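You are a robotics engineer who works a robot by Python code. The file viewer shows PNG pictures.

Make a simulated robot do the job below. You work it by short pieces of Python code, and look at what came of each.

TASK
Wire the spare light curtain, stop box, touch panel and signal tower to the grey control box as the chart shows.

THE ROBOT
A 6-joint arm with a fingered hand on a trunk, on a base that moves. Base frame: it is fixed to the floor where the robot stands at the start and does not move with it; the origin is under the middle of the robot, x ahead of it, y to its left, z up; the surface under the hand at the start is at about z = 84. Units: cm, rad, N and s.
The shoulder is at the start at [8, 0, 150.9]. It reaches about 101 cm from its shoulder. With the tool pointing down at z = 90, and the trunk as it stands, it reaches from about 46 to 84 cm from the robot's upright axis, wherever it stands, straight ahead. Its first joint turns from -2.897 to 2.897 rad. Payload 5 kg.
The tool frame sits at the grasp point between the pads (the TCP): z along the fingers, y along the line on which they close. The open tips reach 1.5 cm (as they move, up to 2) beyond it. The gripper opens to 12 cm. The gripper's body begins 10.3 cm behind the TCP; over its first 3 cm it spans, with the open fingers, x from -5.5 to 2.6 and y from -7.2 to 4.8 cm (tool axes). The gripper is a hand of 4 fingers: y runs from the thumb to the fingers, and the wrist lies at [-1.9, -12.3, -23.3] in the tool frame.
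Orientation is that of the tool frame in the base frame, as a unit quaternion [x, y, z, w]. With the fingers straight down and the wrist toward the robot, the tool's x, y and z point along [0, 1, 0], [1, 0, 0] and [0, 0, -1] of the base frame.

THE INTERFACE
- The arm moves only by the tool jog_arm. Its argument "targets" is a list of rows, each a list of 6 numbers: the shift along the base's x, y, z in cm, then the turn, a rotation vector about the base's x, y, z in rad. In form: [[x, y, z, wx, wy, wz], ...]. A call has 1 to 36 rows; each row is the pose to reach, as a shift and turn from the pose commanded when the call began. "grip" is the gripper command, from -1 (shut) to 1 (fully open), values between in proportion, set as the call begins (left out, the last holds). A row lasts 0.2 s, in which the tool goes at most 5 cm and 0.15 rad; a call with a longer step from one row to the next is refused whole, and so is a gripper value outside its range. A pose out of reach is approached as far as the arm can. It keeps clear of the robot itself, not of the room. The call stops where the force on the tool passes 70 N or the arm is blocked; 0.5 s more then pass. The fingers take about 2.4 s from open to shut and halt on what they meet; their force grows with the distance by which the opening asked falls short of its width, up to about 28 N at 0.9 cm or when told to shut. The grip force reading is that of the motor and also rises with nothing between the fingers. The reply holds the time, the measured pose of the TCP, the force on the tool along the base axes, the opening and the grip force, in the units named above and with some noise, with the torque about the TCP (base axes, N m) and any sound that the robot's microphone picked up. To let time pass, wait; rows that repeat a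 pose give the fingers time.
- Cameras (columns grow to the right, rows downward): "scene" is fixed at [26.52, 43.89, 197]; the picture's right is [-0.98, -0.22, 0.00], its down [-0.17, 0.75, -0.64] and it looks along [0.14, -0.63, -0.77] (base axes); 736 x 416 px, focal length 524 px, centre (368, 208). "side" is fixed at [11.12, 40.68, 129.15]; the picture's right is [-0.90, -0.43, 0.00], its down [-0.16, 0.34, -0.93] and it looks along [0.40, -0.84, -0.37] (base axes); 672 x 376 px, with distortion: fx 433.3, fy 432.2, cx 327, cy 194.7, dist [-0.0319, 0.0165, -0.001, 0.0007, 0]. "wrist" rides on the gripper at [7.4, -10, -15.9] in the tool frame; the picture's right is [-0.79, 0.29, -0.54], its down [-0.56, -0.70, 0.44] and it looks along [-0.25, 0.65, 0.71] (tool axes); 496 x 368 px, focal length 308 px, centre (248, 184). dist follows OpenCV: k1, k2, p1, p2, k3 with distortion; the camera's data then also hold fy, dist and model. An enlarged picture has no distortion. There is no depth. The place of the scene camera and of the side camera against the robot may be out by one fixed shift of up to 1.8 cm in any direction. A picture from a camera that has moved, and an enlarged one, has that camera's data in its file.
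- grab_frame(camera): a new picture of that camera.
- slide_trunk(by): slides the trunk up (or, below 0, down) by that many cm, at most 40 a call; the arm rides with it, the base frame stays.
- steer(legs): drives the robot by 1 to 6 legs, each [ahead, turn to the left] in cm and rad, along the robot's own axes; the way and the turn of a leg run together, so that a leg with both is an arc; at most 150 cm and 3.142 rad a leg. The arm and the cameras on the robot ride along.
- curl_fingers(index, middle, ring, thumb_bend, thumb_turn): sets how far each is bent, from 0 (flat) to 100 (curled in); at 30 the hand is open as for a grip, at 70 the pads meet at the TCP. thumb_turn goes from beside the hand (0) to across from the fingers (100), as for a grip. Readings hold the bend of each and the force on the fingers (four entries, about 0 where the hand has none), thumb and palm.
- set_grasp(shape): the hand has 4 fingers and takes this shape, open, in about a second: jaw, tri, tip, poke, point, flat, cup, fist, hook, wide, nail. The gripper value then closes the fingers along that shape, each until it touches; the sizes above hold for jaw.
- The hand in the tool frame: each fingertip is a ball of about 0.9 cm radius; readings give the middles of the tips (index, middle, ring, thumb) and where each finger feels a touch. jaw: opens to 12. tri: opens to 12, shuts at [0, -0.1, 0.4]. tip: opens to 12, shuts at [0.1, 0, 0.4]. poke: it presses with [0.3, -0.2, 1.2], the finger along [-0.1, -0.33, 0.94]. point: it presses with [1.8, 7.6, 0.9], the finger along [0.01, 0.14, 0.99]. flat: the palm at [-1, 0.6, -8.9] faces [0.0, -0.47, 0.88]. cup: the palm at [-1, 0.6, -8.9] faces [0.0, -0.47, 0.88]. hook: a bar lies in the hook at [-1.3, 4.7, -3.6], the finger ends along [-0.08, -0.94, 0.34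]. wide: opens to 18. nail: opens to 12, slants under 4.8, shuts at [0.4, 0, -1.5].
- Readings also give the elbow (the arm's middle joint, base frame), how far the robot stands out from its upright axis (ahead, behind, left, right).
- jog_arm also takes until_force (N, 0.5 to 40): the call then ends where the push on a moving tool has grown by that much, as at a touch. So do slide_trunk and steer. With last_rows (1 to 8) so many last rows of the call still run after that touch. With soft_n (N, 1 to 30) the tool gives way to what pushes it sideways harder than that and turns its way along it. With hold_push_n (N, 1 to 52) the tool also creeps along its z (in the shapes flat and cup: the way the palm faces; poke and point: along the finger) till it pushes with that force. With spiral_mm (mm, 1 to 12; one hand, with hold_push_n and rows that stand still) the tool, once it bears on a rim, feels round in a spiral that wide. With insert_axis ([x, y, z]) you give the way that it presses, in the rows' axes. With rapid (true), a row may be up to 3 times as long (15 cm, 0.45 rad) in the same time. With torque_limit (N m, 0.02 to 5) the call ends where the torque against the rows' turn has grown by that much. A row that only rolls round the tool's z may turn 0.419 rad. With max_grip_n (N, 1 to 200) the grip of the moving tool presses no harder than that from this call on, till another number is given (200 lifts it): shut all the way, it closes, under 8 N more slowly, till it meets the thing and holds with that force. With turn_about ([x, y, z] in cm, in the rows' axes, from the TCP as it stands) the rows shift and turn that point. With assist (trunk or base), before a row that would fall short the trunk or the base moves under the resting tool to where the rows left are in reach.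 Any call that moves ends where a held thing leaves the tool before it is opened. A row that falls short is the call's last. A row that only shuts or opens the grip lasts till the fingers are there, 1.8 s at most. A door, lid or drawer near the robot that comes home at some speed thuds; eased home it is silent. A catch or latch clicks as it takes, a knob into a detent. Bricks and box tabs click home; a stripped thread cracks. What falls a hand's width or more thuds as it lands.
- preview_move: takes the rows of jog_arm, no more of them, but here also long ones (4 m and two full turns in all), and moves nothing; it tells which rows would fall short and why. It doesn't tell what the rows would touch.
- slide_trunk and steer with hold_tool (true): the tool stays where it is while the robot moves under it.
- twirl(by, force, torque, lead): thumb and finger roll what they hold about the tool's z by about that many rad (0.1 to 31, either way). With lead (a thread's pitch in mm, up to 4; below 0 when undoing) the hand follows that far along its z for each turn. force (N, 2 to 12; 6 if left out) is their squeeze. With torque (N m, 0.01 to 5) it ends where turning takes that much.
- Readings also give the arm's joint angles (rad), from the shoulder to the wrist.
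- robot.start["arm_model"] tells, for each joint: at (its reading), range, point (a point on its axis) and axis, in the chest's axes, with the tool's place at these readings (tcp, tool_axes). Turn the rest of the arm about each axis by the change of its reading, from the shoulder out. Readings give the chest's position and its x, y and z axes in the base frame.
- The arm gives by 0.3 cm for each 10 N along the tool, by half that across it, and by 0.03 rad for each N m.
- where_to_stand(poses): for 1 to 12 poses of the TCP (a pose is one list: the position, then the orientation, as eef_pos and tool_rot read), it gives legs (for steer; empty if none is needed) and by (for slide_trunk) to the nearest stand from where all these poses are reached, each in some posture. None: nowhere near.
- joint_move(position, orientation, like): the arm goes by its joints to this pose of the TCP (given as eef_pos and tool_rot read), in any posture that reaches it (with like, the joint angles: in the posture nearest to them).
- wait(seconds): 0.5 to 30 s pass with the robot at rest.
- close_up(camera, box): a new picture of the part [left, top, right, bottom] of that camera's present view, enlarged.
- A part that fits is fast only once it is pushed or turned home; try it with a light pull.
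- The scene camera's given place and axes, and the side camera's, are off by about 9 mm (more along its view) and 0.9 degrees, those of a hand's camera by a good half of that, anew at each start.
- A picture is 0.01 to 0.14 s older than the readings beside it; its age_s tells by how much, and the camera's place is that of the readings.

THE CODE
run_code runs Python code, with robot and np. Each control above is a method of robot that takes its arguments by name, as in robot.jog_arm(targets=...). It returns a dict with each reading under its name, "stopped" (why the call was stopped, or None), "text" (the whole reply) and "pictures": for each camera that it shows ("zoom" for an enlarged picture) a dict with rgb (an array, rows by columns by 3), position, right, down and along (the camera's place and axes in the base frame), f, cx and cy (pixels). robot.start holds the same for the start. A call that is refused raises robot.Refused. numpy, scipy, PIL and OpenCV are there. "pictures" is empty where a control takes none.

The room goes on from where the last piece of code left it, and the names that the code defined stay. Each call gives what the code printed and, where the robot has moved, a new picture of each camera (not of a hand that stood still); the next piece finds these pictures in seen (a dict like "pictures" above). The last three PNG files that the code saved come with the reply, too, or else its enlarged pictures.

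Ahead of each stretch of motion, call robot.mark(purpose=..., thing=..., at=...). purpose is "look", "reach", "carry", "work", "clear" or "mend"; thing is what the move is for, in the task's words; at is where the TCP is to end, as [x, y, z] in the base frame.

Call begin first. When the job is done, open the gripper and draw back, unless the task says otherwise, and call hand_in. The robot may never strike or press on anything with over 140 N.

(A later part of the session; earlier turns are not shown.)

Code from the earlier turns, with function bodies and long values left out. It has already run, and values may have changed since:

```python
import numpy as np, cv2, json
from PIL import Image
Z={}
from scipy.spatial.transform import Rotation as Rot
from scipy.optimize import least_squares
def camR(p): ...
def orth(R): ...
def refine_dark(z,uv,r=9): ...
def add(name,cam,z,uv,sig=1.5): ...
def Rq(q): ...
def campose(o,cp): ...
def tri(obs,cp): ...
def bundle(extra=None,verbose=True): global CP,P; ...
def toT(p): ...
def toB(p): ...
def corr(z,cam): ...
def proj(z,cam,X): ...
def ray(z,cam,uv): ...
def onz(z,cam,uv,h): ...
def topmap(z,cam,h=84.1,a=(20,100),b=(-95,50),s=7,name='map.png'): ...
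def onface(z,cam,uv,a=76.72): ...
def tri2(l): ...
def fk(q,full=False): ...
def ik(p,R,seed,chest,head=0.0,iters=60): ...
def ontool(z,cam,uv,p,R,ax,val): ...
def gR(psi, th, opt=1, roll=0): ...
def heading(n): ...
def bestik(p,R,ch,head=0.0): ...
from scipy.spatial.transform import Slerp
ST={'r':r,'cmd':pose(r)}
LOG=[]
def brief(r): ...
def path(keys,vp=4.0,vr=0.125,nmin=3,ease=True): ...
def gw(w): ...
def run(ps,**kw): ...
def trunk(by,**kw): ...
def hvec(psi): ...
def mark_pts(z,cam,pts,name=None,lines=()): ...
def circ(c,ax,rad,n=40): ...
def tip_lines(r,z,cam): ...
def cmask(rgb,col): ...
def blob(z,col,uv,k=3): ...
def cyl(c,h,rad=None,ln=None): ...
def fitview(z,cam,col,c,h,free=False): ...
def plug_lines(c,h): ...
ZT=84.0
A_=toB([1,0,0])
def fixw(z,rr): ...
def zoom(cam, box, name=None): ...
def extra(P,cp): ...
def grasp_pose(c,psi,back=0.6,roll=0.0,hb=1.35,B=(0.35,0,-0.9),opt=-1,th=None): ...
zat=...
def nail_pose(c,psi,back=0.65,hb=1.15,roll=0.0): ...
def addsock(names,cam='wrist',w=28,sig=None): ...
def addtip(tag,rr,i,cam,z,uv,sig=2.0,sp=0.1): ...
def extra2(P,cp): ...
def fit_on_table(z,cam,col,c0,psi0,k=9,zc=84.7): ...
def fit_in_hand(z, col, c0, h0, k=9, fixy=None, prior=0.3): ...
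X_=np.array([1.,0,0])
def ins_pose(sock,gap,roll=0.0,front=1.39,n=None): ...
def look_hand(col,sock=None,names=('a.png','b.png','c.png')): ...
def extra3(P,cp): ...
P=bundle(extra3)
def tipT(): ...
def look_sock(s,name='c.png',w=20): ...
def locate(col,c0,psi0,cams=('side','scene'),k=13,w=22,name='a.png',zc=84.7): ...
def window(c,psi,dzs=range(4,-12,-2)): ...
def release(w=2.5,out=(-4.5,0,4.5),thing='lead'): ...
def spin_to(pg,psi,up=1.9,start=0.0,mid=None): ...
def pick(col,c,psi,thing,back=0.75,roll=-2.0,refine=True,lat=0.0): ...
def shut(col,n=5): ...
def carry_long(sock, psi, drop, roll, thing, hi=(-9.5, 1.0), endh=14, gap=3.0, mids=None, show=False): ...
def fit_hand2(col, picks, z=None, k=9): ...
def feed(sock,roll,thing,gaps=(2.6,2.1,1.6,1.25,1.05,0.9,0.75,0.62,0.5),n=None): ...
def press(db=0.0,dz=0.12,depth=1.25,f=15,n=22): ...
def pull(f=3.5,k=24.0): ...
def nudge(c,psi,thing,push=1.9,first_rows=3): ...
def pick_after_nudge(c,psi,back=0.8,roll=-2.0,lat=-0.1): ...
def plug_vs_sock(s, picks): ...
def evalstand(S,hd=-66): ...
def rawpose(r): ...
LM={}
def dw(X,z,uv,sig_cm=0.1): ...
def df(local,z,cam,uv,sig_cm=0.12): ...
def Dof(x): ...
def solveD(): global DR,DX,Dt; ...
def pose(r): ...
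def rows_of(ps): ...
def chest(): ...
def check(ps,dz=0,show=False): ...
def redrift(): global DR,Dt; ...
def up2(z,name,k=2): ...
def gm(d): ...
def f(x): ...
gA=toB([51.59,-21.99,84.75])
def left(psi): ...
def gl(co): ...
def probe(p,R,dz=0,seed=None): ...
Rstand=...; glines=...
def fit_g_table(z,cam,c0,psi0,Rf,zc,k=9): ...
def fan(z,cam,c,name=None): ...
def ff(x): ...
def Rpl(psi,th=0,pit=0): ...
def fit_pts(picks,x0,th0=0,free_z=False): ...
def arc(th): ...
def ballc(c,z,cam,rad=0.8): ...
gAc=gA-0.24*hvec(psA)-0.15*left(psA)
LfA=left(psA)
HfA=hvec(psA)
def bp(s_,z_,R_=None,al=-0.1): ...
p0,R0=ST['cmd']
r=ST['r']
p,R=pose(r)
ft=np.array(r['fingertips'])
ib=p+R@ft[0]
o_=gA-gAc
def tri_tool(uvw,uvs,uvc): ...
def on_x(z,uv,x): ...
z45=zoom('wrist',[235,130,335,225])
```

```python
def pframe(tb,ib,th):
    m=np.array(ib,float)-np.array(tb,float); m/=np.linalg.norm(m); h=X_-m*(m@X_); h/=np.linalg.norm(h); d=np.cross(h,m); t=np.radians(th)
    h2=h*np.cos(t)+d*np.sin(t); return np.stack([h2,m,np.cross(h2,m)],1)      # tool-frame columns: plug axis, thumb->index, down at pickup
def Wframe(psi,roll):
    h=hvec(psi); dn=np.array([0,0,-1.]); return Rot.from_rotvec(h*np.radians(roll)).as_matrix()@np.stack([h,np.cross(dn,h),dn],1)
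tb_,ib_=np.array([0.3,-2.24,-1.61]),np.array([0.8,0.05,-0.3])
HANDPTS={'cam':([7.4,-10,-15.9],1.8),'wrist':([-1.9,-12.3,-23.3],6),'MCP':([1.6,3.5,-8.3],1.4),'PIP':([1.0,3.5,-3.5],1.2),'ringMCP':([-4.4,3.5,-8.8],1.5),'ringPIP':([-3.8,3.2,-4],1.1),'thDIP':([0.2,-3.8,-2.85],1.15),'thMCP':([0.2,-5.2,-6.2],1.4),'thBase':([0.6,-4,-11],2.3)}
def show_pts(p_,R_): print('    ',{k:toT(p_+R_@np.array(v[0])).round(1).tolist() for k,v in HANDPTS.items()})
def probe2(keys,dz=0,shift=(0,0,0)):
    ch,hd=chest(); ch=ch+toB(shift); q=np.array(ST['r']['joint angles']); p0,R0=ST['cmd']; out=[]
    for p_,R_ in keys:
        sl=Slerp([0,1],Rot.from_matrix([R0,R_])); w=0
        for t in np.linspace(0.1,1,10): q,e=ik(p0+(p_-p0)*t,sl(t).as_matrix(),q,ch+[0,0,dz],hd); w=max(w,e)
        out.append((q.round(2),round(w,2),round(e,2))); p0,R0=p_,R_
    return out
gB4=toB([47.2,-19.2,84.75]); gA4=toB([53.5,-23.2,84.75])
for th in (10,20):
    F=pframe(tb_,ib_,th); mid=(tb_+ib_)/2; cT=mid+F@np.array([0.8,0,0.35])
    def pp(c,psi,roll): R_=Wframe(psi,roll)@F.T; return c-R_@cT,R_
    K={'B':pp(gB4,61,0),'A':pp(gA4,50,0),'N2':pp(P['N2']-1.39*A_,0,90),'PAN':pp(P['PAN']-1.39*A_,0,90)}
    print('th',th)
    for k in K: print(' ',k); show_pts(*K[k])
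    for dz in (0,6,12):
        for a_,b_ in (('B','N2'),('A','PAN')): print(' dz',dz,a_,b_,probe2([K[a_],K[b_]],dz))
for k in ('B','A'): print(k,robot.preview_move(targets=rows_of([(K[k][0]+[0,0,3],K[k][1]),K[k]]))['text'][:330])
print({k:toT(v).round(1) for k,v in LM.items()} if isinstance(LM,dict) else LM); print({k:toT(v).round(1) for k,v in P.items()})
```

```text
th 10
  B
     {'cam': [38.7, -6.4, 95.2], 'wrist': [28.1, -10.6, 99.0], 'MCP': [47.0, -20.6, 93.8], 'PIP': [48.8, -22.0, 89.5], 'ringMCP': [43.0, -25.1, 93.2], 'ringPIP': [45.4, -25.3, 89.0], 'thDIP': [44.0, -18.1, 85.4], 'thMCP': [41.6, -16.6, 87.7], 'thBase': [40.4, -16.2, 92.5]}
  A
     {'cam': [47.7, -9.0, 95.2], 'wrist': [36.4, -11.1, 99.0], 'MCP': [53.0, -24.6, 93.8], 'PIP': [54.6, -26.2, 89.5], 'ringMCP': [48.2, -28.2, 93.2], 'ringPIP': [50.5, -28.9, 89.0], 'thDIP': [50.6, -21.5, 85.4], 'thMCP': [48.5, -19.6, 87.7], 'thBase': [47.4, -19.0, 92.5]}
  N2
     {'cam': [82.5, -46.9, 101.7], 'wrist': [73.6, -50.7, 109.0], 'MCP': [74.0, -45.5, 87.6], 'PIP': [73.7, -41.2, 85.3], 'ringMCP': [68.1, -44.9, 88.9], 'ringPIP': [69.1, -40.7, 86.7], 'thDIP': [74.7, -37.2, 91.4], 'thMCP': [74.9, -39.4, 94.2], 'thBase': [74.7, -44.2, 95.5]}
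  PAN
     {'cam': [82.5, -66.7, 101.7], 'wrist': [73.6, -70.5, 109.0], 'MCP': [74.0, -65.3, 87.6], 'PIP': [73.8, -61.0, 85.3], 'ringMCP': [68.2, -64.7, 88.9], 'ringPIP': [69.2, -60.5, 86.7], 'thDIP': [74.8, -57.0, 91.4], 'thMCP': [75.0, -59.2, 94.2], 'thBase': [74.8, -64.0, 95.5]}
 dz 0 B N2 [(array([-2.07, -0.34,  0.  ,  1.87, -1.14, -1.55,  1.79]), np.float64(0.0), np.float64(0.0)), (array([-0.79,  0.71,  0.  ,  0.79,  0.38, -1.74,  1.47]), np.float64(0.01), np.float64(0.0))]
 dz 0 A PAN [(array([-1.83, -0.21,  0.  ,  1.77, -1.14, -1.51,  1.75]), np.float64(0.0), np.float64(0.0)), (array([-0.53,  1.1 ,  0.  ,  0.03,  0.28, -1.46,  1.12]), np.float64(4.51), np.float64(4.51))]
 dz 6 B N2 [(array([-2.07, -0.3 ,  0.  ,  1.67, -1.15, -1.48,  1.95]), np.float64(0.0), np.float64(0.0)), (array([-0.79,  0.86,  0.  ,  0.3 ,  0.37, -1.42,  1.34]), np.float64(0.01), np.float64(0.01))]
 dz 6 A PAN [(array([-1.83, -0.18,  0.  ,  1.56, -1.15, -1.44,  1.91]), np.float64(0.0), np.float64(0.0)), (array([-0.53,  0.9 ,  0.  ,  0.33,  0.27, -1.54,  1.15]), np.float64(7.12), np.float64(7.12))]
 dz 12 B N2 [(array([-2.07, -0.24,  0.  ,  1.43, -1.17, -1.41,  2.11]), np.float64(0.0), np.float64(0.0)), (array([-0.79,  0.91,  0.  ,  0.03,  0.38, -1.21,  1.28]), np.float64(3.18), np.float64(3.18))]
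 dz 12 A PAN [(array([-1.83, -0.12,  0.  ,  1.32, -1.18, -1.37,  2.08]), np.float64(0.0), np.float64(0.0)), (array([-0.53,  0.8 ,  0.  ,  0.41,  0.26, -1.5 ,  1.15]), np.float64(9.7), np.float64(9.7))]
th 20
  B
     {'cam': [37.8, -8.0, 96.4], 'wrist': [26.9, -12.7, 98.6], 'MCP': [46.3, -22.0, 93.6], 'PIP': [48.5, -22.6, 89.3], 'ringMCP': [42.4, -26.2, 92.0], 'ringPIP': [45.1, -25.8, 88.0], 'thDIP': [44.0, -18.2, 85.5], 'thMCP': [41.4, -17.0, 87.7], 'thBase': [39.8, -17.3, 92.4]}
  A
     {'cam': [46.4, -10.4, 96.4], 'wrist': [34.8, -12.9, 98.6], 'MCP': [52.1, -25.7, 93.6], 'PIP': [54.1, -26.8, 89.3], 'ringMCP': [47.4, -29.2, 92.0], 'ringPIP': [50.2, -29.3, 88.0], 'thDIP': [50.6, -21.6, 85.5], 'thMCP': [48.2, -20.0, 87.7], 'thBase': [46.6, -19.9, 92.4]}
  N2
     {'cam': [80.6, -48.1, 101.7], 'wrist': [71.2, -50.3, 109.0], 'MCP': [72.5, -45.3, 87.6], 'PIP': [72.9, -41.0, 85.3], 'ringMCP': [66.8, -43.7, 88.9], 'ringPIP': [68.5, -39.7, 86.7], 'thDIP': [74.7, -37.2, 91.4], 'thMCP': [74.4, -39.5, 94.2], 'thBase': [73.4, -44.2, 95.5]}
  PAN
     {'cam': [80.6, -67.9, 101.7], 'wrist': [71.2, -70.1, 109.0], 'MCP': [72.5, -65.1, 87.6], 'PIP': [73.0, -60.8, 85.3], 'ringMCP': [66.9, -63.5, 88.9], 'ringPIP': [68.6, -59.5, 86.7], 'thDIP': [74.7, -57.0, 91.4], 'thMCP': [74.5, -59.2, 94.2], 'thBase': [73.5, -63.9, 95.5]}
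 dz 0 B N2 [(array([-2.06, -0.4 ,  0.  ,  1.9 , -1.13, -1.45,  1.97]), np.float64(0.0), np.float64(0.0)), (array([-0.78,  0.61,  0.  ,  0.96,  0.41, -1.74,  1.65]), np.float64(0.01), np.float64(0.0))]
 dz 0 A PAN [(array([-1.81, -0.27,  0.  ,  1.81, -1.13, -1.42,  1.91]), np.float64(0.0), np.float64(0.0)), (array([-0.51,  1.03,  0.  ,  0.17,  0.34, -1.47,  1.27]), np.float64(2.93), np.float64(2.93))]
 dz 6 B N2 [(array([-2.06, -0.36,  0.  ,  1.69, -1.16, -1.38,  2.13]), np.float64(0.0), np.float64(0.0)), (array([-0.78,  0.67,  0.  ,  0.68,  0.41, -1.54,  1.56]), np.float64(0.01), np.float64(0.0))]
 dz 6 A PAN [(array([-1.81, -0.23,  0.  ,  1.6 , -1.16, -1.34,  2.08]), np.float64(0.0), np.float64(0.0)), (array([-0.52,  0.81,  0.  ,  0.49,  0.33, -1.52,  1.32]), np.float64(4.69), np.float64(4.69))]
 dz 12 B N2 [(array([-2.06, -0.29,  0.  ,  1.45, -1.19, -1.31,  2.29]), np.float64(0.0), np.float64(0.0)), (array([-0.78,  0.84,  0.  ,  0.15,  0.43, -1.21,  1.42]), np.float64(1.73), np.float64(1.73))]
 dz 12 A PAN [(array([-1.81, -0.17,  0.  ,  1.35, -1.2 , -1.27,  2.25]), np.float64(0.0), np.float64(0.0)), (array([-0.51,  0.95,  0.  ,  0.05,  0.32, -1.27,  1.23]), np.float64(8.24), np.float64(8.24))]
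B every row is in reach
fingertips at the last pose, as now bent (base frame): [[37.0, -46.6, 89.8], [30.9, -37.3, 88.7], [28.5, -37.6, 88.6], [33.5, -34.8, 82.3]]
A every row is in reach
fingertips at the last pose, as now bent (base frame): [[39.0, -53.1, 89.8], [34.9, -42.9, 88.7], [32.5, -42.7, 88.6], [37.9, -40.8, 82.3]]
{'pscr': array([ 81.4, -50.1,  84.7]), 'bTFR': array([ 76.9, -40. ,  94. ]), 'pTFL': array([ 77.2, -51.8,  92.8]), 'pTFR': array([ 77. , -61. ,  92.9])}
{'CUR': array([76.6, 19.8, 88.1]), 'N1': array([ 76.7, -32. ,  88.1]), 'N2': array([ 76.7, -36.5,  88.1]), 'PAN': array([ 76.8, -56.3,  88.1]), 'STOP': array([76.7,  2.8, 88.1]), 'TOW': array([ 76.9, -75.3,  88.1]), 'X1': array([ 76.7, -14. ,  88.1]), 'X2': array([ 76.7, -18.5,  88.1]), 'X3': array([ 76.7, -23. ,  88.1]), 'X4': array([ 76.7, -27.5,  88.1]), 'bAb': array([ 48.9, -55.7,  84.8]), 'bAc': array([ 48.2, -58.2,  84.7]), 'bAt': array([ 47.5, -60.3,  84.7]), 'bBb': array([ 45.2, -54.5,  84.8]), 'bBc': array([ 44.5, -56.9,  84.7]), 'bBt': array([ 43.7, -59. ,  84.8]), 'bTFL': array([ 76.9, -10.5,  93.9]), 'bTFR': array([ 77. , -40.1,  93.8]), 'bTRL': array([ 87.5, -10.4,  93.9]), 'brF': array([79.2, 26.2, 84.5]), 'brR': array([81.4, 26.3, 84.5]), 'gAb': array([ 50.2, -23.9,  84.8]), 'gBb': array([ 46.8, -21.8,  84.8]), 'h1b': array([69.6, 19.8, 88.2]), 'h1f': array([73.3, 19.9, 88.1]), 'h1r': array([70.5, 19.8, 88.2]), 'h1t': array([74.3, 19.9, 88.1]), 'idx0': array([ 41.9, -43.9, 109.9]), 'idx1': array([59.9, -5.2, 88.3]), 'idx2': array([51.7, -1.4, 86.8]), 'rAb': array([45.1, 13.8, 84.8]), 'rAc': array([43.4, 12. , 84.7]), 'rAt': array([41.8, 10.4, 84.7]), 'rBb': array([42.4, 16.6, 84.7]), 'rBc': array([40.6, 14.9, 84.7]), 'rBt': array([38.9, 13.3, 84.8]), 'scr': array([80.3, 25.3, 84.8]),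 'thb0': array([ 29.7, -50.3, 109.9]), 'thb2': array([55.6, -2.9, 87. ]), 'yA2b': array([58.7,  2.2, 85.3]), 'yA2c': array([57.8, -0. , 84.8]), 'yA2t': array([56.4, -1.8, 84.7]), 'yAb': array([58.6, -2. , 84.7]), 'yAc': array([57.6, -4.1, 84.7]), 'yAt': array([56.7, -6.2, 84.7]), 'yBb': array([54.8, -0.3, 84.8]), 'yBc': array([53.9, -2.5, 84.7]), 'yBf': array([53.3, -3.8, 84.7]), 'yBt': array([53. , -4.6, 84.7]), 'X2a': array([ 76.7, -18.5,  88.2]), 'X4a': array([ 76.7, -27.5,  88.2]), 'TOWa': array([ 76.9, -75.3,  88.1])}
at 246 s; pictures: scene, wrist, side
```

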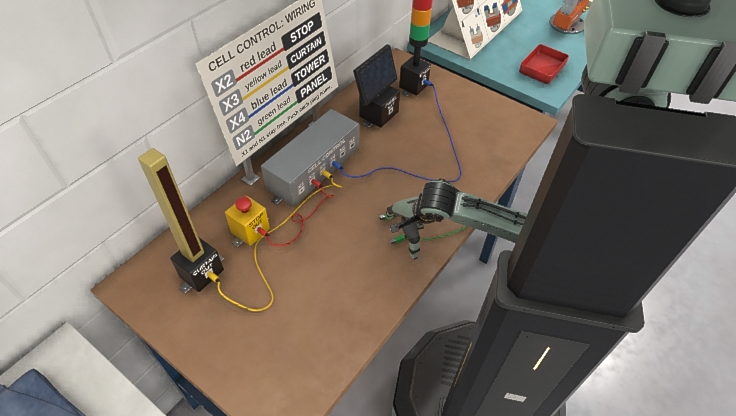

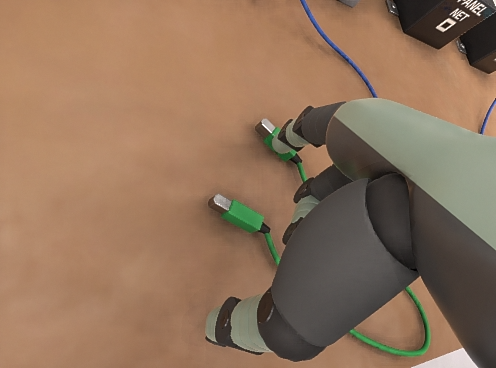

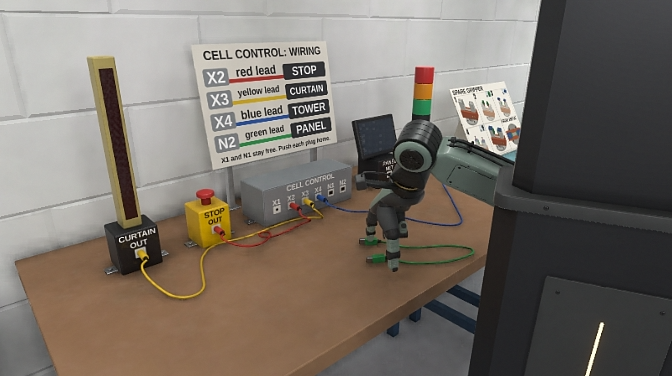

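```python
Z['s']=zat('side',gB4,20); c_s,ps_s,e=fit_g_table(Z['s'],'side',gB4,62,Rstand,84.74,k=41); print('side',toT(c_s),ps_s,e)
Z['w']=zoom('wrist',[195,175,295,255]); c2,p2,e=fit_g_table(Z['w'],'wrist',gB4,62,Rstand,84.74,k=19); print('wrist',toT(c2),p2,e)
gBc,psBc=c2,p2
tb_,ib_=np.array([0.3,-1.9,-1.62]),np.array([0.8,0.3,0.0]); F=pframe(tb_,ib_,18); cT=(tb_+ib_)/2+F@np.array([0.7,0,0.35])
Rk=Wframe(psBc,0)@F.T; pk=gBc-Rk@cT
p0,R0=ST['cmd']; sl=Slerp([0,1],Rot.from_matrix([R0,Rk]))
ps=path([(p0+[0,0,3.2]+(pk-p0)*[0.1,0.1,0],sl(0.12).as_matrix()),((p0+pk)/2*[1,1,0]+[0,0,90.8],sl(0.55).as_matrix()),(pk+[0,0,3.6],Rk)],vp=2.0,vr=0.1)
check(ps)
for p_,R_ in ps: print(toT(p_),[round((p_+R_@np.array(v))[2]-ZT,1) for v in ([0,-5.25,1.66],[0,-3.8,-2.85],[0.9,9.6,-1.2],[0.5,6,0.5])])
pv=robot.preview_move(targets=rows_of(ps))['text']; print(pv[:200])
if pv.startswith('every row'):
    robot.mark(purpose='reach',thing='green lead',at=pk.tolist())
    r=run(ps,grip=gw(1.7),max_grip_n=14); print(r['shape'],r['bend'],r['fingertips'])
```

```text
side [ 47.15 -19.29  84.74] 68.50782423395016 5.384021961797767
wrist [ 47.12 -19.4   84.74] 62.726090475798706 3.0577257654544576
rows 11 ik worst 0.01 q end [-2.13 -0.39  0.    1.93 -1.24 -1.56  1.92] min [-2.13 -0.4   0.    1.93 -1.24 -1.72  1.02] max [-1.69 -0.27  0.    2.28 -0.44 -1.55  1.92]
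[ 44.19 -18.77  87.37] [np.float64(2.6), np.float64(6.8), np.float64(3.0), np.float64(1.9)]
[ 44.3  -18.85  88.82] [np.float64(3.8), np.float64(8.1), np.float64(4.8), np.float64(3.6)]
[ 44.58 -19.05  90.07] [np.float64(4.7), np.float64(9.1), np.float64(6.8), np.float64(5.3)]
[ 44.9  -19.28  90.45] [np.float64(4.6), np.float64(9.1), np.float64(8.1), np.float64(6.2)]
[ 45.27 -19.55  90.69] [np.float64(4.4), np.float64(9.0), np.float64(9.2), np.float64(7.0)]
[ 45.67 -19.83  90.8 ] [np.float64(4.1), np.float64(8.7), np.float64(10.1), np.float64(7.7)]
[ 46.06 -20.11  90.69] [np.float64(3.6), np.float64(8.2), np.float64(10.8), np.float64(8.1)]
[ 46.47 -20.4   90.2 ] [np.float64(2.8), np.float64(7.4), np.float64(11.0), np.float64(8.1)]
[ 46.9  -20.71  89.42] [np.float64(1.7), np.float64(6.2), np.float64(10.9), np.float64(7.8)]
[ 47.23 -20.95  88.67] [np.float64(0.7), np.float64(5.1), np.float64(10.7), np.float64(7.4)]
[ 47.39 -21.07  88.29] [np.float64(0.2), np.float64(4.6), np.float64(10.5), np.float64(7.2)]
every row is in reach
fingertips at the last pose, as now bent (base frame): [[36.6, -45.7, 94.4], [30.6, -36.7, 92.2], [28.2, -37.0, 92.0], [33.4, -34.9, 85.5]]
t 248.6 stop None | T [ 47.56 -20.97  88.28] F(T) [-0.24 -0.44 -0.6 ] M(T) [0.02 0.01 0.01] w 1.66 gf 0.0
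   tips [0.5, 1.73, -1.35] [0.29, -1.8, -1.75] ff [0.0, 0.0, 0.0, 0.0, 0.0, 0.1] q [-2.135, -0.384, 0.0, 1.93, -1.236, -1.557, 1.916] chest z 143.87 sound None
nail [73.0, 93.0, 95.0, 48.0, 100.0] [[0.5, 1.73, -1.35], [-1.15, -0.39, -5.49], [-3.3, -0.77, -6.59], [0.29, -1.8, -1.75]]
at 249 s; pictures: scene, wrist, side, 450_zoom.png, 451_zoom.png
```

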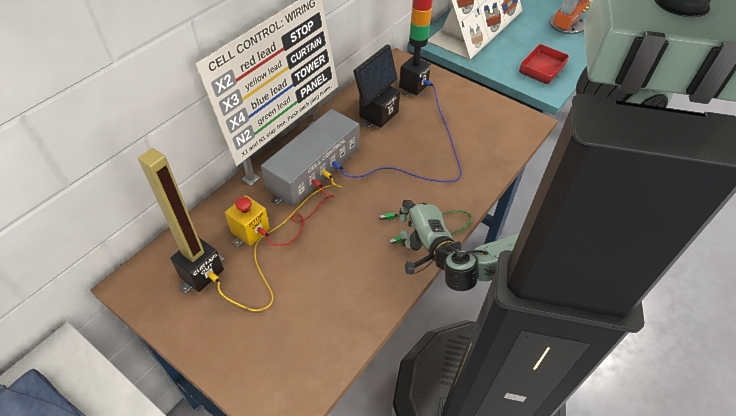

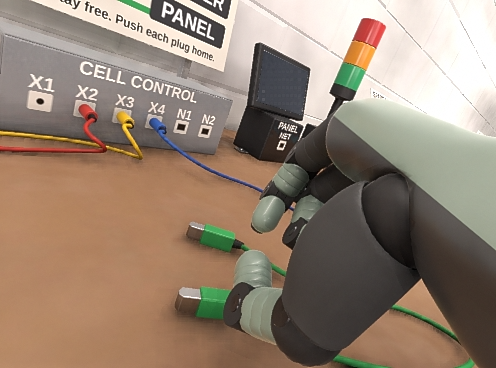

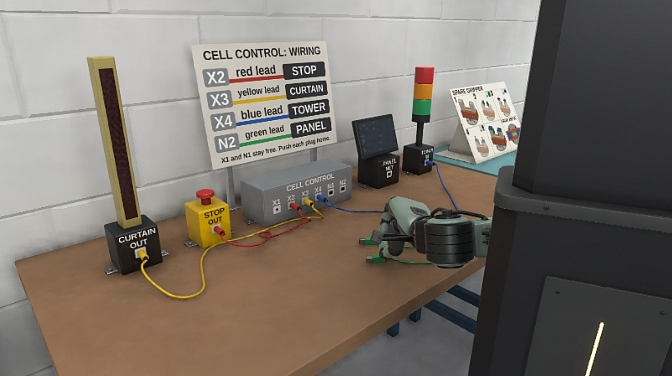

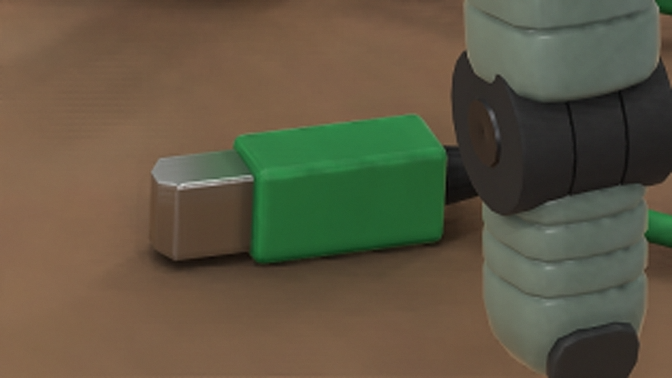

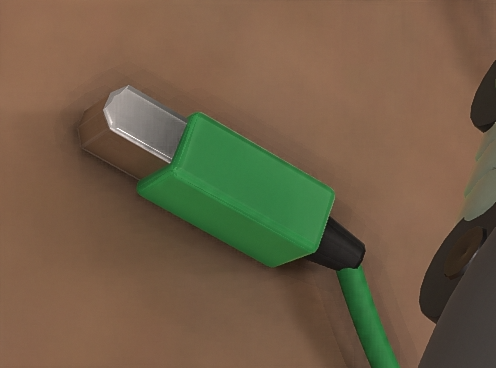

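```python
r=robot.curl_fingers(index=68); ST['r']=r; LOG.append(r); brief(r); print(r['bend'],r['fingertips'],r['shape'])
p,R=pose(r); ft=np.array(r['fingertips']); print([toT(p+R@x) for x in ft[[0,3]]])
Z['w']=zoom('wrist',[170,150,380,330],'a.png')
Z['s']=zat('side',p,40,'b.png'); Z['c']=zat('scene',p,32,'c.png')
```

```text
t 249.9 stop None | T [ 47.51 -20.98  88.29] F(T) [-0.15 -0.4   0.2 ] M(T) [-0.03 -0.01  0.01] w 0.94 gf 0.0
   tips [0.77, 0.49, -1.17] [0.29, -1.8, -1.75] ff [0.0, 0.0, 0.1, 0.0, 0.0, 0.1] q [-2.136, -0.384, 0.0, 1.932, -1.234, -1.557, 1.915] chest z 143.87 sound None
[75.0, 93.0, 95.0, 48.0, 100.0] [[0.77, 0.49, -1.17], [-1.15, -0.39, -5.49], [-3.3, -0.77, -6.59], [0.29, -1.8, -1.75]] fingers
[array([ 47.55, -20.56,  89.71]), array([ 45.65, -19.37,  88.85])]
at 250 s; pictures: scene, wrist, side, a.png, b.png, c.png
```

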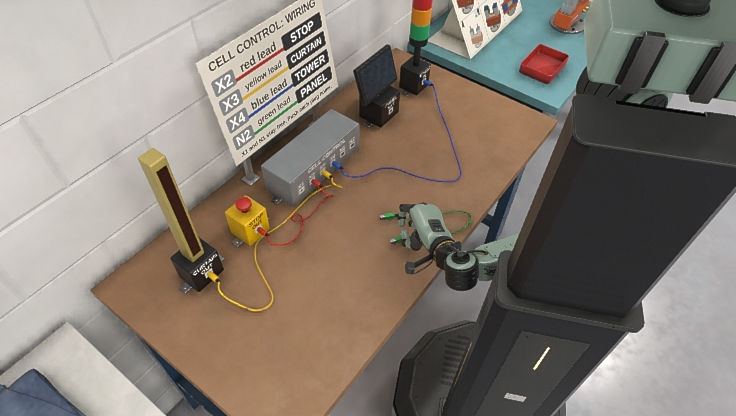

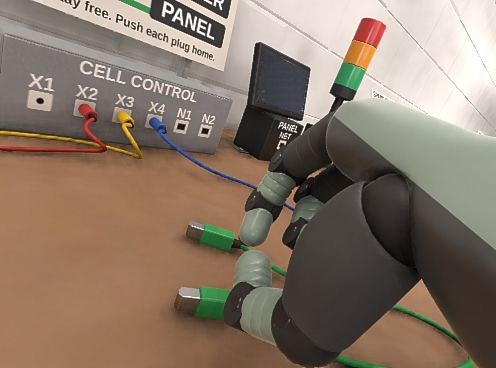

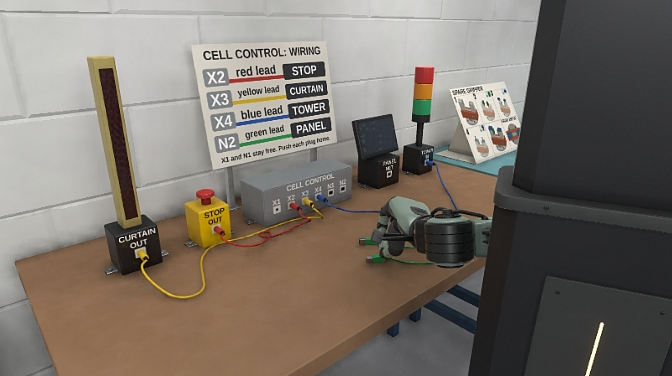

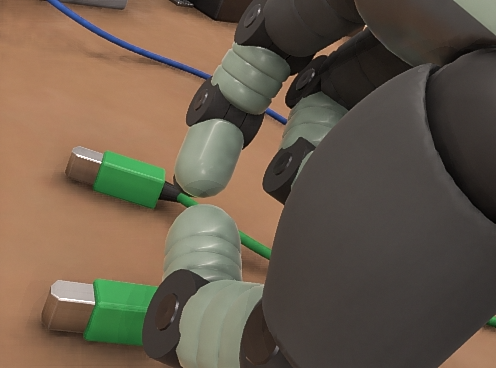

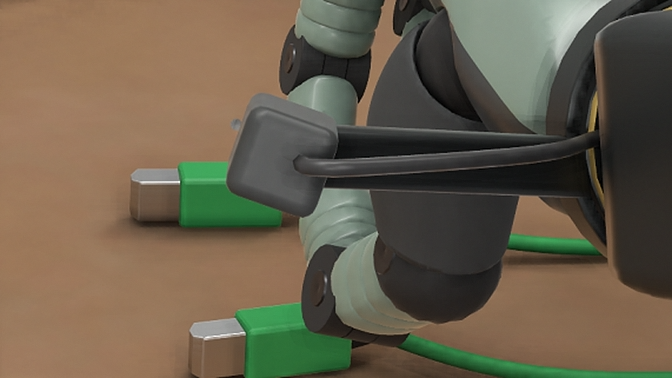

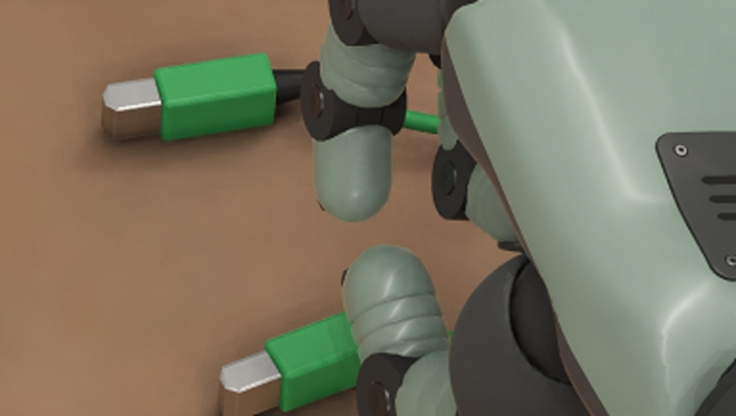

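```python
p0,R0=ST['cmd']
r=run([(p0-[0,0,d],R0) for d in (0.15,0.45,0.8,1.15,1.45,1.7,1.8)],until_force=4); print(r['bend'],r['fingertips'],r['shape'])
p,R=pose(r); ft=np.array(r['fingertips']); print([toT(p+R@x) for x in ft[[0,3]]])
Z['w']=zoom('wrist',[170,150,380,330],'a.png')
Z['s']=zat('side',p,40,'b.png'); Z['c']=zat('scene',p,32,'c.png')
```

```text
t 251.8 stop None | T [ 47.59 -21.15  86.41] F(T) [ 0.33  0.48 -0.8 ] M(T) [-0.01 -0.01 -0.01] w 0.57 gf 0.1
   tips [0.8, -0.2, -0.58] [0.31, -1.87, -1.67] ff [0.0, 0.0, 0.0, 0.1, 0.0, 0.0] q [-2.133, -0.374, 0.0, 1.871, -1.236, -1.546, 1.962] chest z 143.87 sound None
[75.0, 93.0, 95.0, 48.0, 100.0] [[0.8, -0.2, -0.58], [-1.15, -0.39, -5.49], [-3.3, -0.77, -6.59], [0.31, -1.87, -1.67]] fingers
[array([ 47.62, -20.34,  87.01]), array([ 45.76, -19.47,  86.88])]
at 252 s; pictures: scene, wrist, side, a.png, b.png, c.png
```

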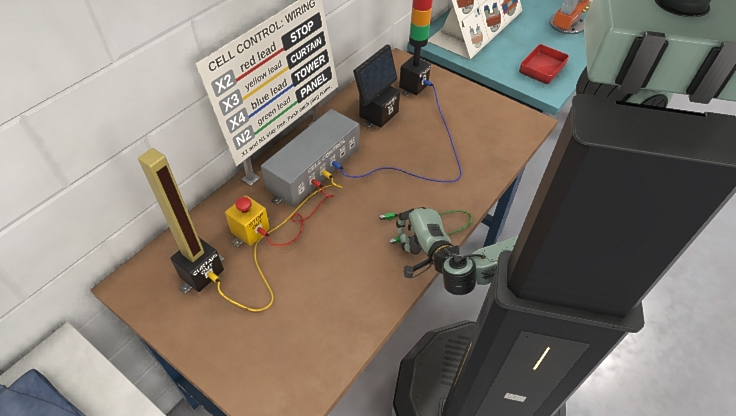

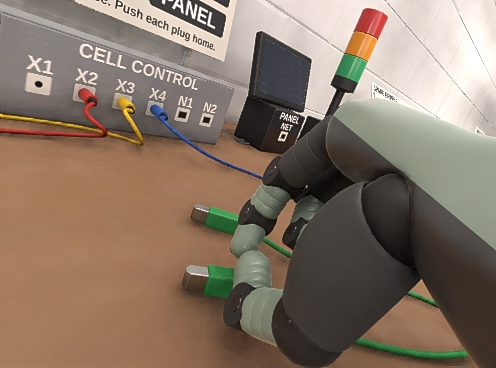

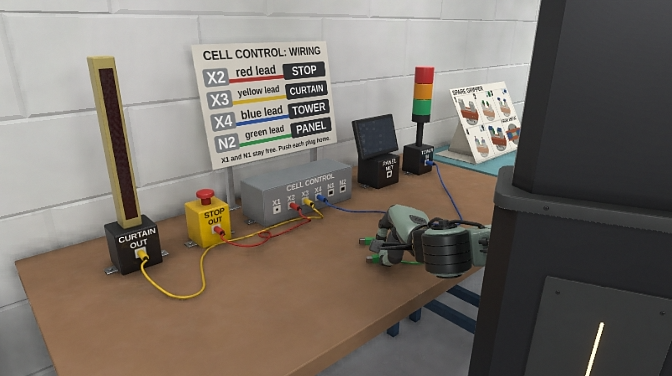

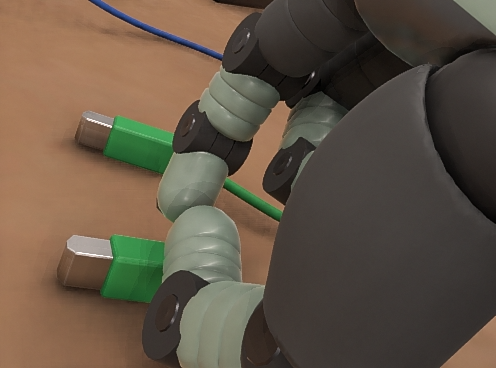

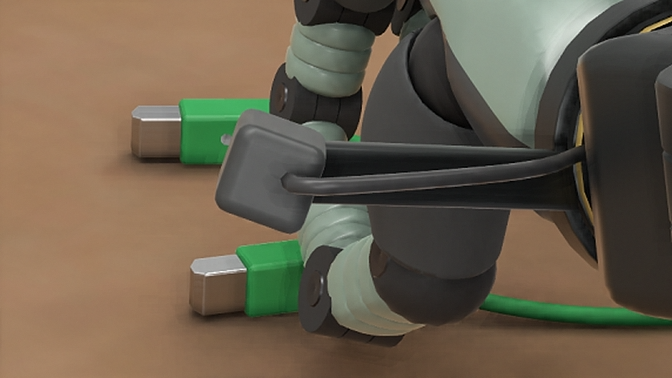

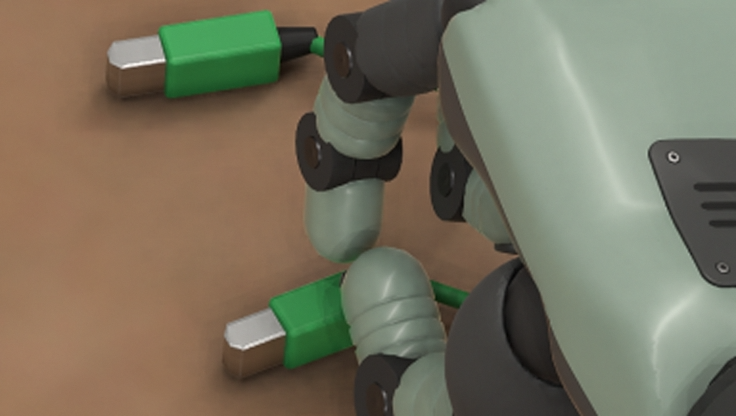

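```python
r=robot.curl_fingers(index=62); ST['r']=r; LOG.append(r); brief(r); print(r['bend'],r['fingertips'],r['shape'])
p,R=pose(r); ft=np.array(r['fingertips']); print([toT(p+R@x) for x in ft[[0,3]]])
```

```text
t 253.1 stop None | T [ 47.59 -21.15  86.41] F(T) [-0.15 -0.4   0.7 ] M(T) [ 0.03 -0.04 -0.01] w 2.77 gf 0.0
   tips [0.74, 1.9, 0.44] [0.31, -1.87, -1.67] ff [0.0, 0.0, 0.0, 0.0, 0.0, 0.1] q [-2.133, -0.374, 0.0, 1.873, -1.236, -1.546, 1.962] chest z 143.87 sound None
[64.0, 93.0, 95.0, 48.0, 100.0] [[0.74, 1.9, 0.44], [-1.15, -0.39, -5.49], [-3.3, -0.77, -6.59], [0.31, -1.87, -1.67]] fingers
[array([ 49.34, -21.9 ,  87.25]), array([ 45.76, -19.47,  86.88])]
at 253 s; pictures: scene, wrist, side
```

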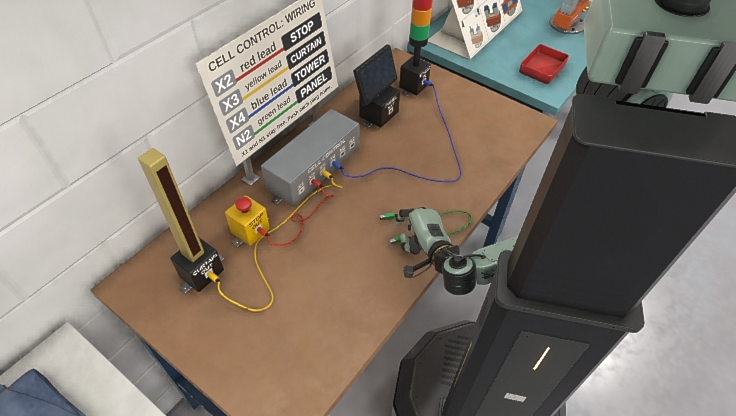

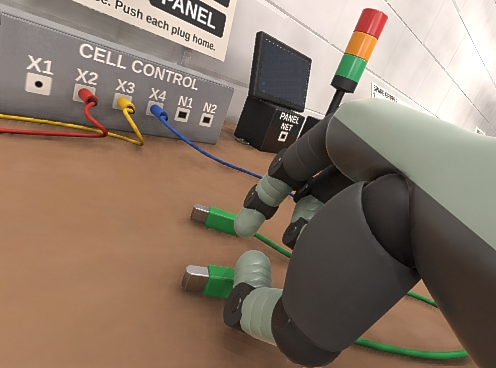

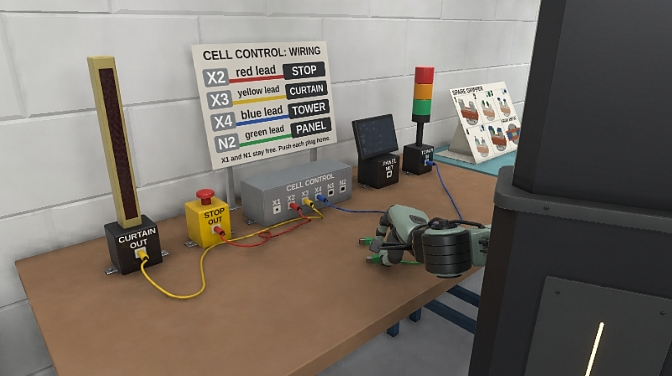

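```python
Z['w']=zoom('wrist',[165,205,295,320]); Z['c']=zat('scene',gB4+[0,0,1],22); Z['s']=zat('side',gB4+[0,0,1],28)
ib,tb=p+R@ft[0],p+R@ft[3]
a=mark_pts(Z['w'],'wrist',[ib,tb],None,[ballc(ib,Z['w'],'wrist'),ballc(tb,Z['w'],'wrist',0.87)]+glines(gBc,Rstand(psBc)))
Image.fromarray(np.hstack([Z['w']['rgb'],a])).save('a.png')
a=mark_pts(Z['c'],'scene',[ib,tb],None,[ballc(ib,Z['c'],'scene'),ballc(tb,Z['c'],'scene',0.87)]+glines(gBc,Rstand(psBc))); Image.fromarray(np.hstack([Z['c']['rgb'],a])).save('c.png')
a=mark_pts(Z['s'],'side',[ib,tb],None,[ballc(ib,Z['s'],'side'),ballc(tb,Z['s'],'side',0.87)]+glines(gBc,Rstand(psBc))); Image.fromarray(np.hstack([Z['s']['rgb'],a])).save('b.png')
print('thumb left',(tb-gBc)@left(psBc),'along',(tb-gBc)@hvec(psBc),'index left',(ib-gBc)@left(psBc),'along',(ib-gBc)@hvec(psBc))
```

```text
thumb left 1.1727257704474405 along -0.6823121478894671 index left -3.1219209158319257 along -1.1981416858007876
at 253 s; pictures: a.png, c.png, b.png
```

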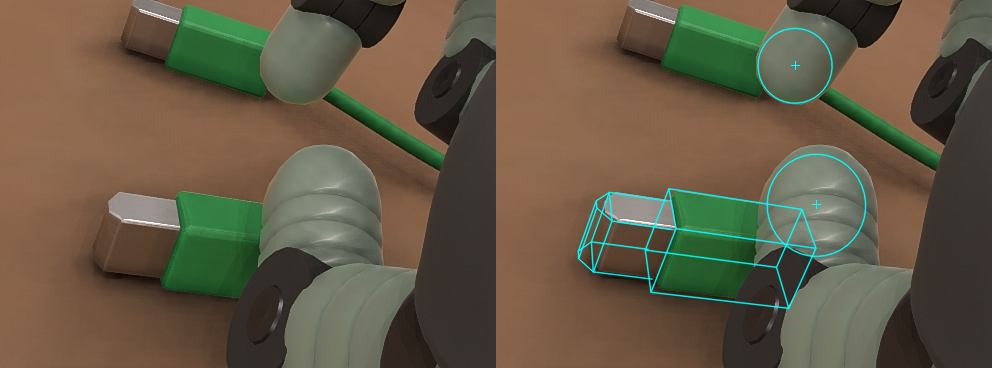

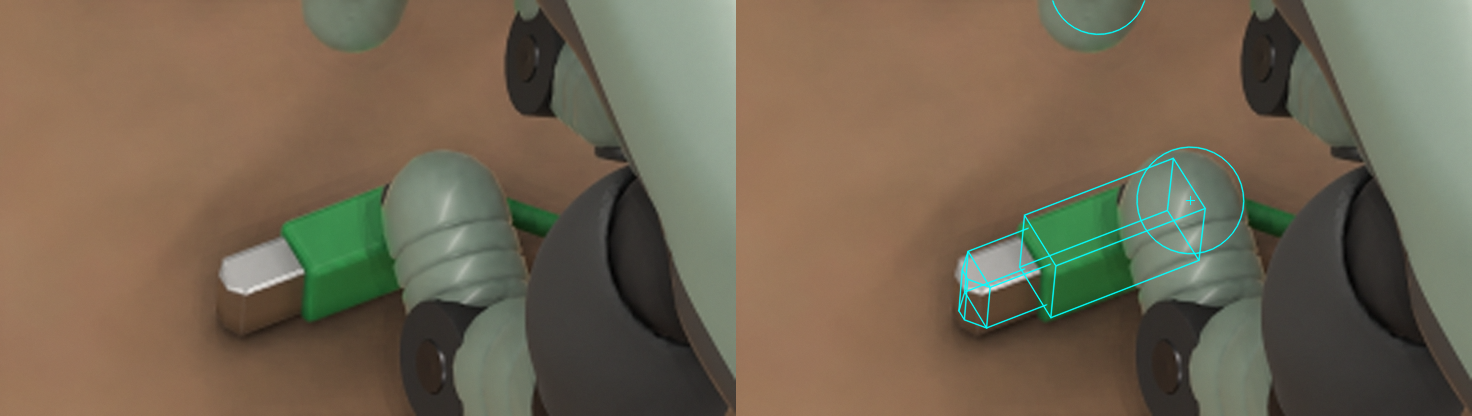

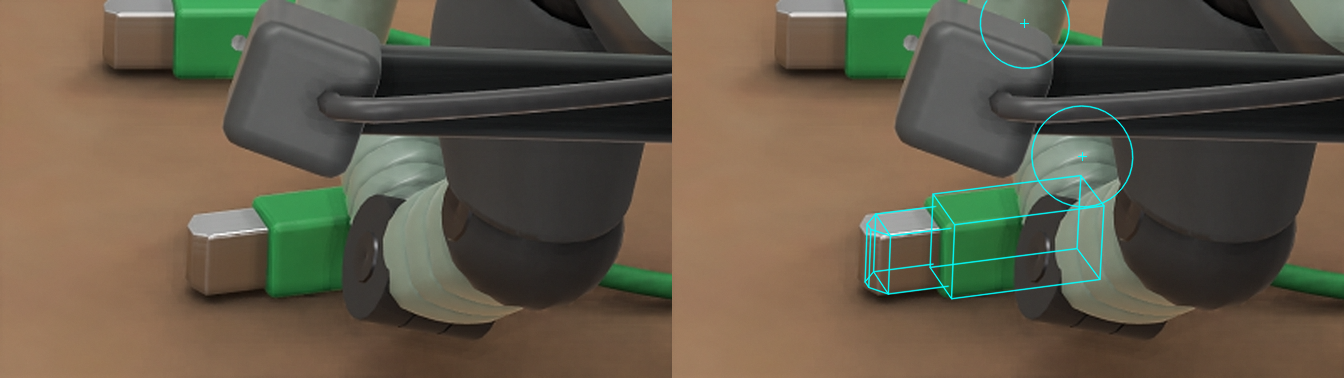

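```python
tb_,ib_=np.array([0.31,-1.87,-1.67]),np.array([0.8,0.2,-0.17]); F=pframe(tb_,ib_,18)
Rk=Wframe(psBc,0)@F.T; Lf,Hf=left(psBc),hvec(psBc)
tbw=gBc+1.7*Lf-0.72*Hf; tbw[2]=ZT+1.1; pk=tbw-Rk@tb_
p0,R0=ST['cmd']; print(toT(pk-p0),np.degrees(Rot.from_matrix(Rk@R0.T).magnitude()))
robot.mark(purpose='reach',thing='green lead',at=pk.tolist())
d_=(p0-pk)*[1,1,0]
r=run([(pk+d_*f_+[0,0,h_],Rk) for f_,h_ in ((0.45,1.65),(0.05,1.35),(0,0.9),(0,0.55),(0,0.3),(0,0.15),(0,0.0),(0,-0.12),(0,-0.24))],until_force=2.5); print(r.get('touch'),r['bend'])
p,R=pose(r); ft=np.array(r['fingertips']); ib,tb=p+R@ft[0],p+R@ft[3]
print('thumb left',(tb-gBc)@Lf,'along',(tb-gBc)@Hf,'z',tb[2]-ZT,'index left',(ib-gBc)@Lf,'along',(ib-gBc)@Hf,'z',ib[2]-ZT)
Z['w']=zoom('wrist',[165,185,305,310],'a.png'); Z['c']=zat('scene',gB4+[0,0,0.3],22,'c.png'); Z['s']=zat('side',gB4+[0,0,0.3],34,'b.png')
```

```text
[-0.29  0.12 -1.87] 0.6498222467266879
t 254.7 stop stopped in row 6: the force on the tool changed by as much as was asked; the commanded pose now lies on the row's line, as far along as the tool got | T [ 47.13 -20.87  85.36] F(T) [-0.51 -0.34  1.3 ] M(T) [ 0.06  0.05 -0.03] w 2.95 gf 0.2
   tips [0.75, 2.09, 0.46] [0.31, -1.81, -1.69] ff [0.0, 0.0, 0.0, 0.0, 1.3, 0.0] q [-2.145, -0.372, 0.0, 1.845, -1.223, -1.548, 1.993] chest z 143.86 sound None
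[None, None, None, [-0.3, -4.8, -1.51]] [62.0, 93.0, 95.0, 48.0, 100.0]
thumb left 1.666516646386375 along -0.6679559220261152 z 1.900594427128027 index left -2.7608442753836284 along -1.2048820837218184 z 2.2697631761718355
at 255 s; pictures: scene, wrist, side, a.png, c.png, b.png
```

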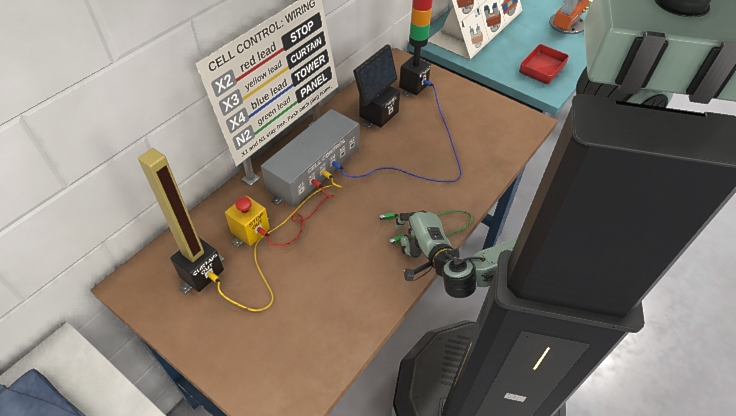

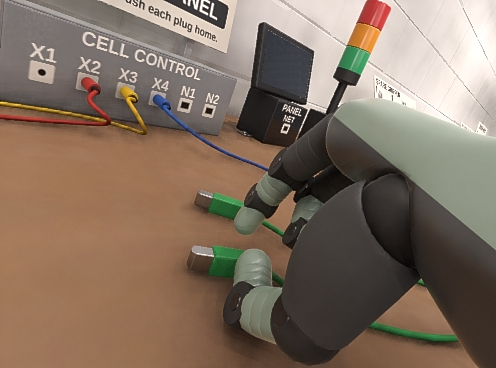

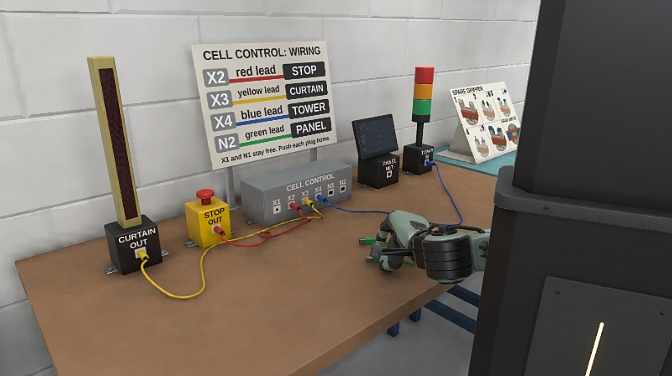

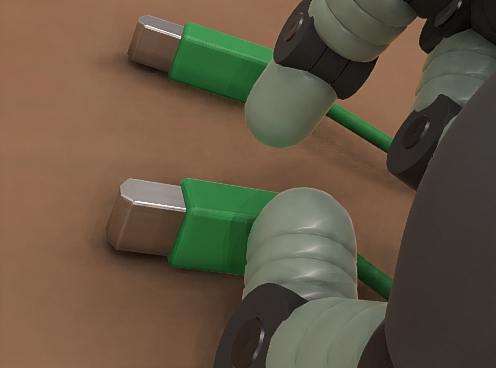

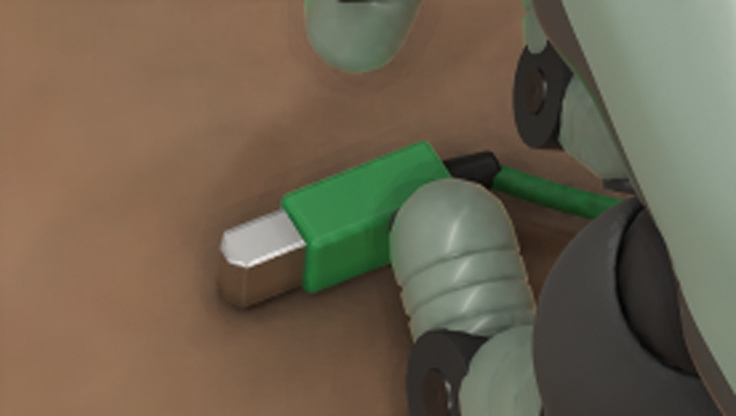

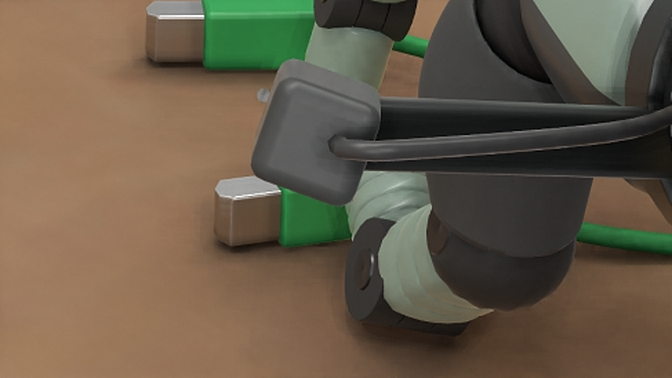

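```python
p0,R0=ST['cmd']
Rh_=Rot.from_rotvec(Hf*np.radians(8)).as_matrix()@R0
mid0=p0+R0@np.array([0.5,1.2,-0.1]); tgt=gBc-0.7*Hf; tgt[2]=ZT+6.0
ph=tgt-Rh_@np.array([0.5,1.2,-0.1])
robot.mark(purpose='mend',thing='green lead',at=ph.tolist())
print(toT(ph),'thumb at 48',(ph+Rh_@np.array([0,-4.8,1.6]))[2]-ZT)
r=run(path([(p0+[0,0,1.6],R0),(ph,Rh_)],vp=2,vr=0.08))
r=robot.curl_fingers(index=52,thumb_bend=78); ST['r']=r; LOG.append(r); brief(r); print(r['bend'],r['fingertips'],r['shape'])
p,R=pose(r); ft=np.array(r['fingertips']); print([toT(p+R@x) for x in ft[[0,3]]])
```

```text
[ 45.79 -19.58  89.31] thumb at 48 2.028071449839004
t 256.0 stop None | T [ 45.72 -19.58  89.39] F(T) [0.29 0.57 0.1 ] M(T) [ 0.01 -0.04  0.04] w 3.02 gf 0.0
   tips [0.75, 2.09, 0.46] [0.31, -1.81, -1.69] ff [0.0, 0.0, 0.0, 0.0, 0.0, 0.0] q [-2.149, -0.375, 0.0, 2.058, -1.093, -1.641, 1.791] chest z 143.87 sound None
t 257.3 stop None | T [ 45.74 -19.61  89.36] F(T) [-0.6  -0.38  0.1 ] M(T) [-0.01  0.02  0.01] w 2.91 gf 0.0
   tips [0.74, 3.52, 0.46] [-0.22, -0.57, -0.32] ff [0.0, 0.1, 0.1, 0.0, 0.0, 0.0] q [-2.147, -0.375, 0.0, 2.058, -1.093, -1.639, 1.791] chest z 143.87 sound None
[52.0, 93.0, 95.0, 62.0, 100.0] [[0.74, 3.52, 0.46], [-1.15, -0.39, -5.49], [-3.3, -0.77, -6.59], [-0.22, -0.57, -0.32]] fingers
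[array([ 48.59, -21.5 ,  90.55]), array([ 45.1 , -19.35,  89.35])]
at 257 s; pictures: scene, wrist, side
```

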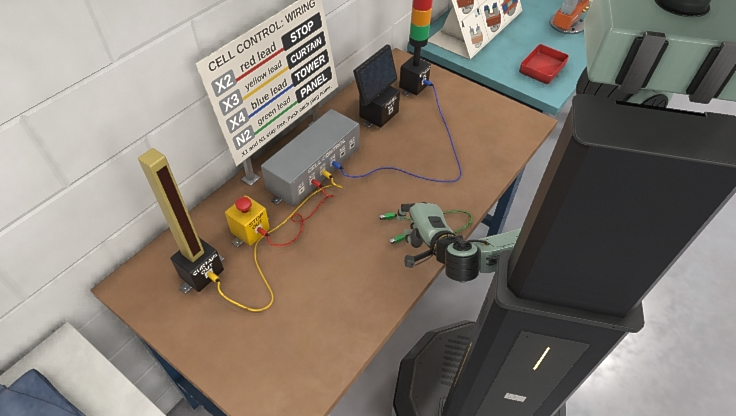

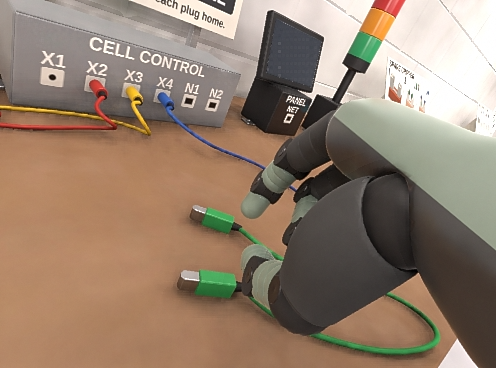

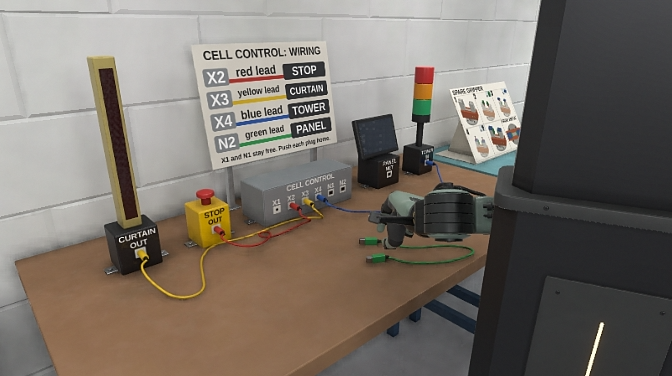

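```python
p0,R0=ST['cmd']
robot.mark(purpose='reach',thing='green lead',at=(p0-[0,0,4]).tolist())
r=run([(p0-[0,0,d],R0) for d in (0.15,0.45,0.8,1.15,1.45,1.7,1.8)],until_force=4); print(r['bend'],r['fingertips'],r['shape'])
p,R=pose(r); ft=np.array(r['fingertips']); print([toT(p+R@x) for x in ft[[0,3]]])
Z['w']=zoom('wrist',[190,150,380,330]); up2(Z['w'],'a.png')
Z['s']=zat('side',p+[0,0,1],44,'b.png'); Z['c']=zat('scene',p+[0,0,1],36,'c.png')
```

```text
t 259.0 stop None | T [ 45.99 -19.6   87.54] F(T) [-0.66  0.25 -0.3 ] M(T) [-0.01  0.01  0.  ] w 1.56 gf 0.1
   tips [0.74, 3.52, 0.46] [-0.08, 0.75, -0.38] ff [0.1, 0.0, 0.1, 0.1, 0.1, 0.0] q [-2.143, -0.374, 0.0, 2.002, -1.091, -1.611, 1.836] chest z 143.87 sound None
[52.0, 93.0, 95.0, 78.0, 100.0] [[0.74, 3.52, 0.46], [-1.15, -0.39, -5.49], [-3.3, -0.77, -6.59], [-0.08, 0.75, -0.38]] fingers
[array([ 48.84, -21.49,  88.73]), array([ 46.22, -20.13,  88.15])]
at 259 s; pictures: scene, wrist, side, a.png, b.png, c.png
```

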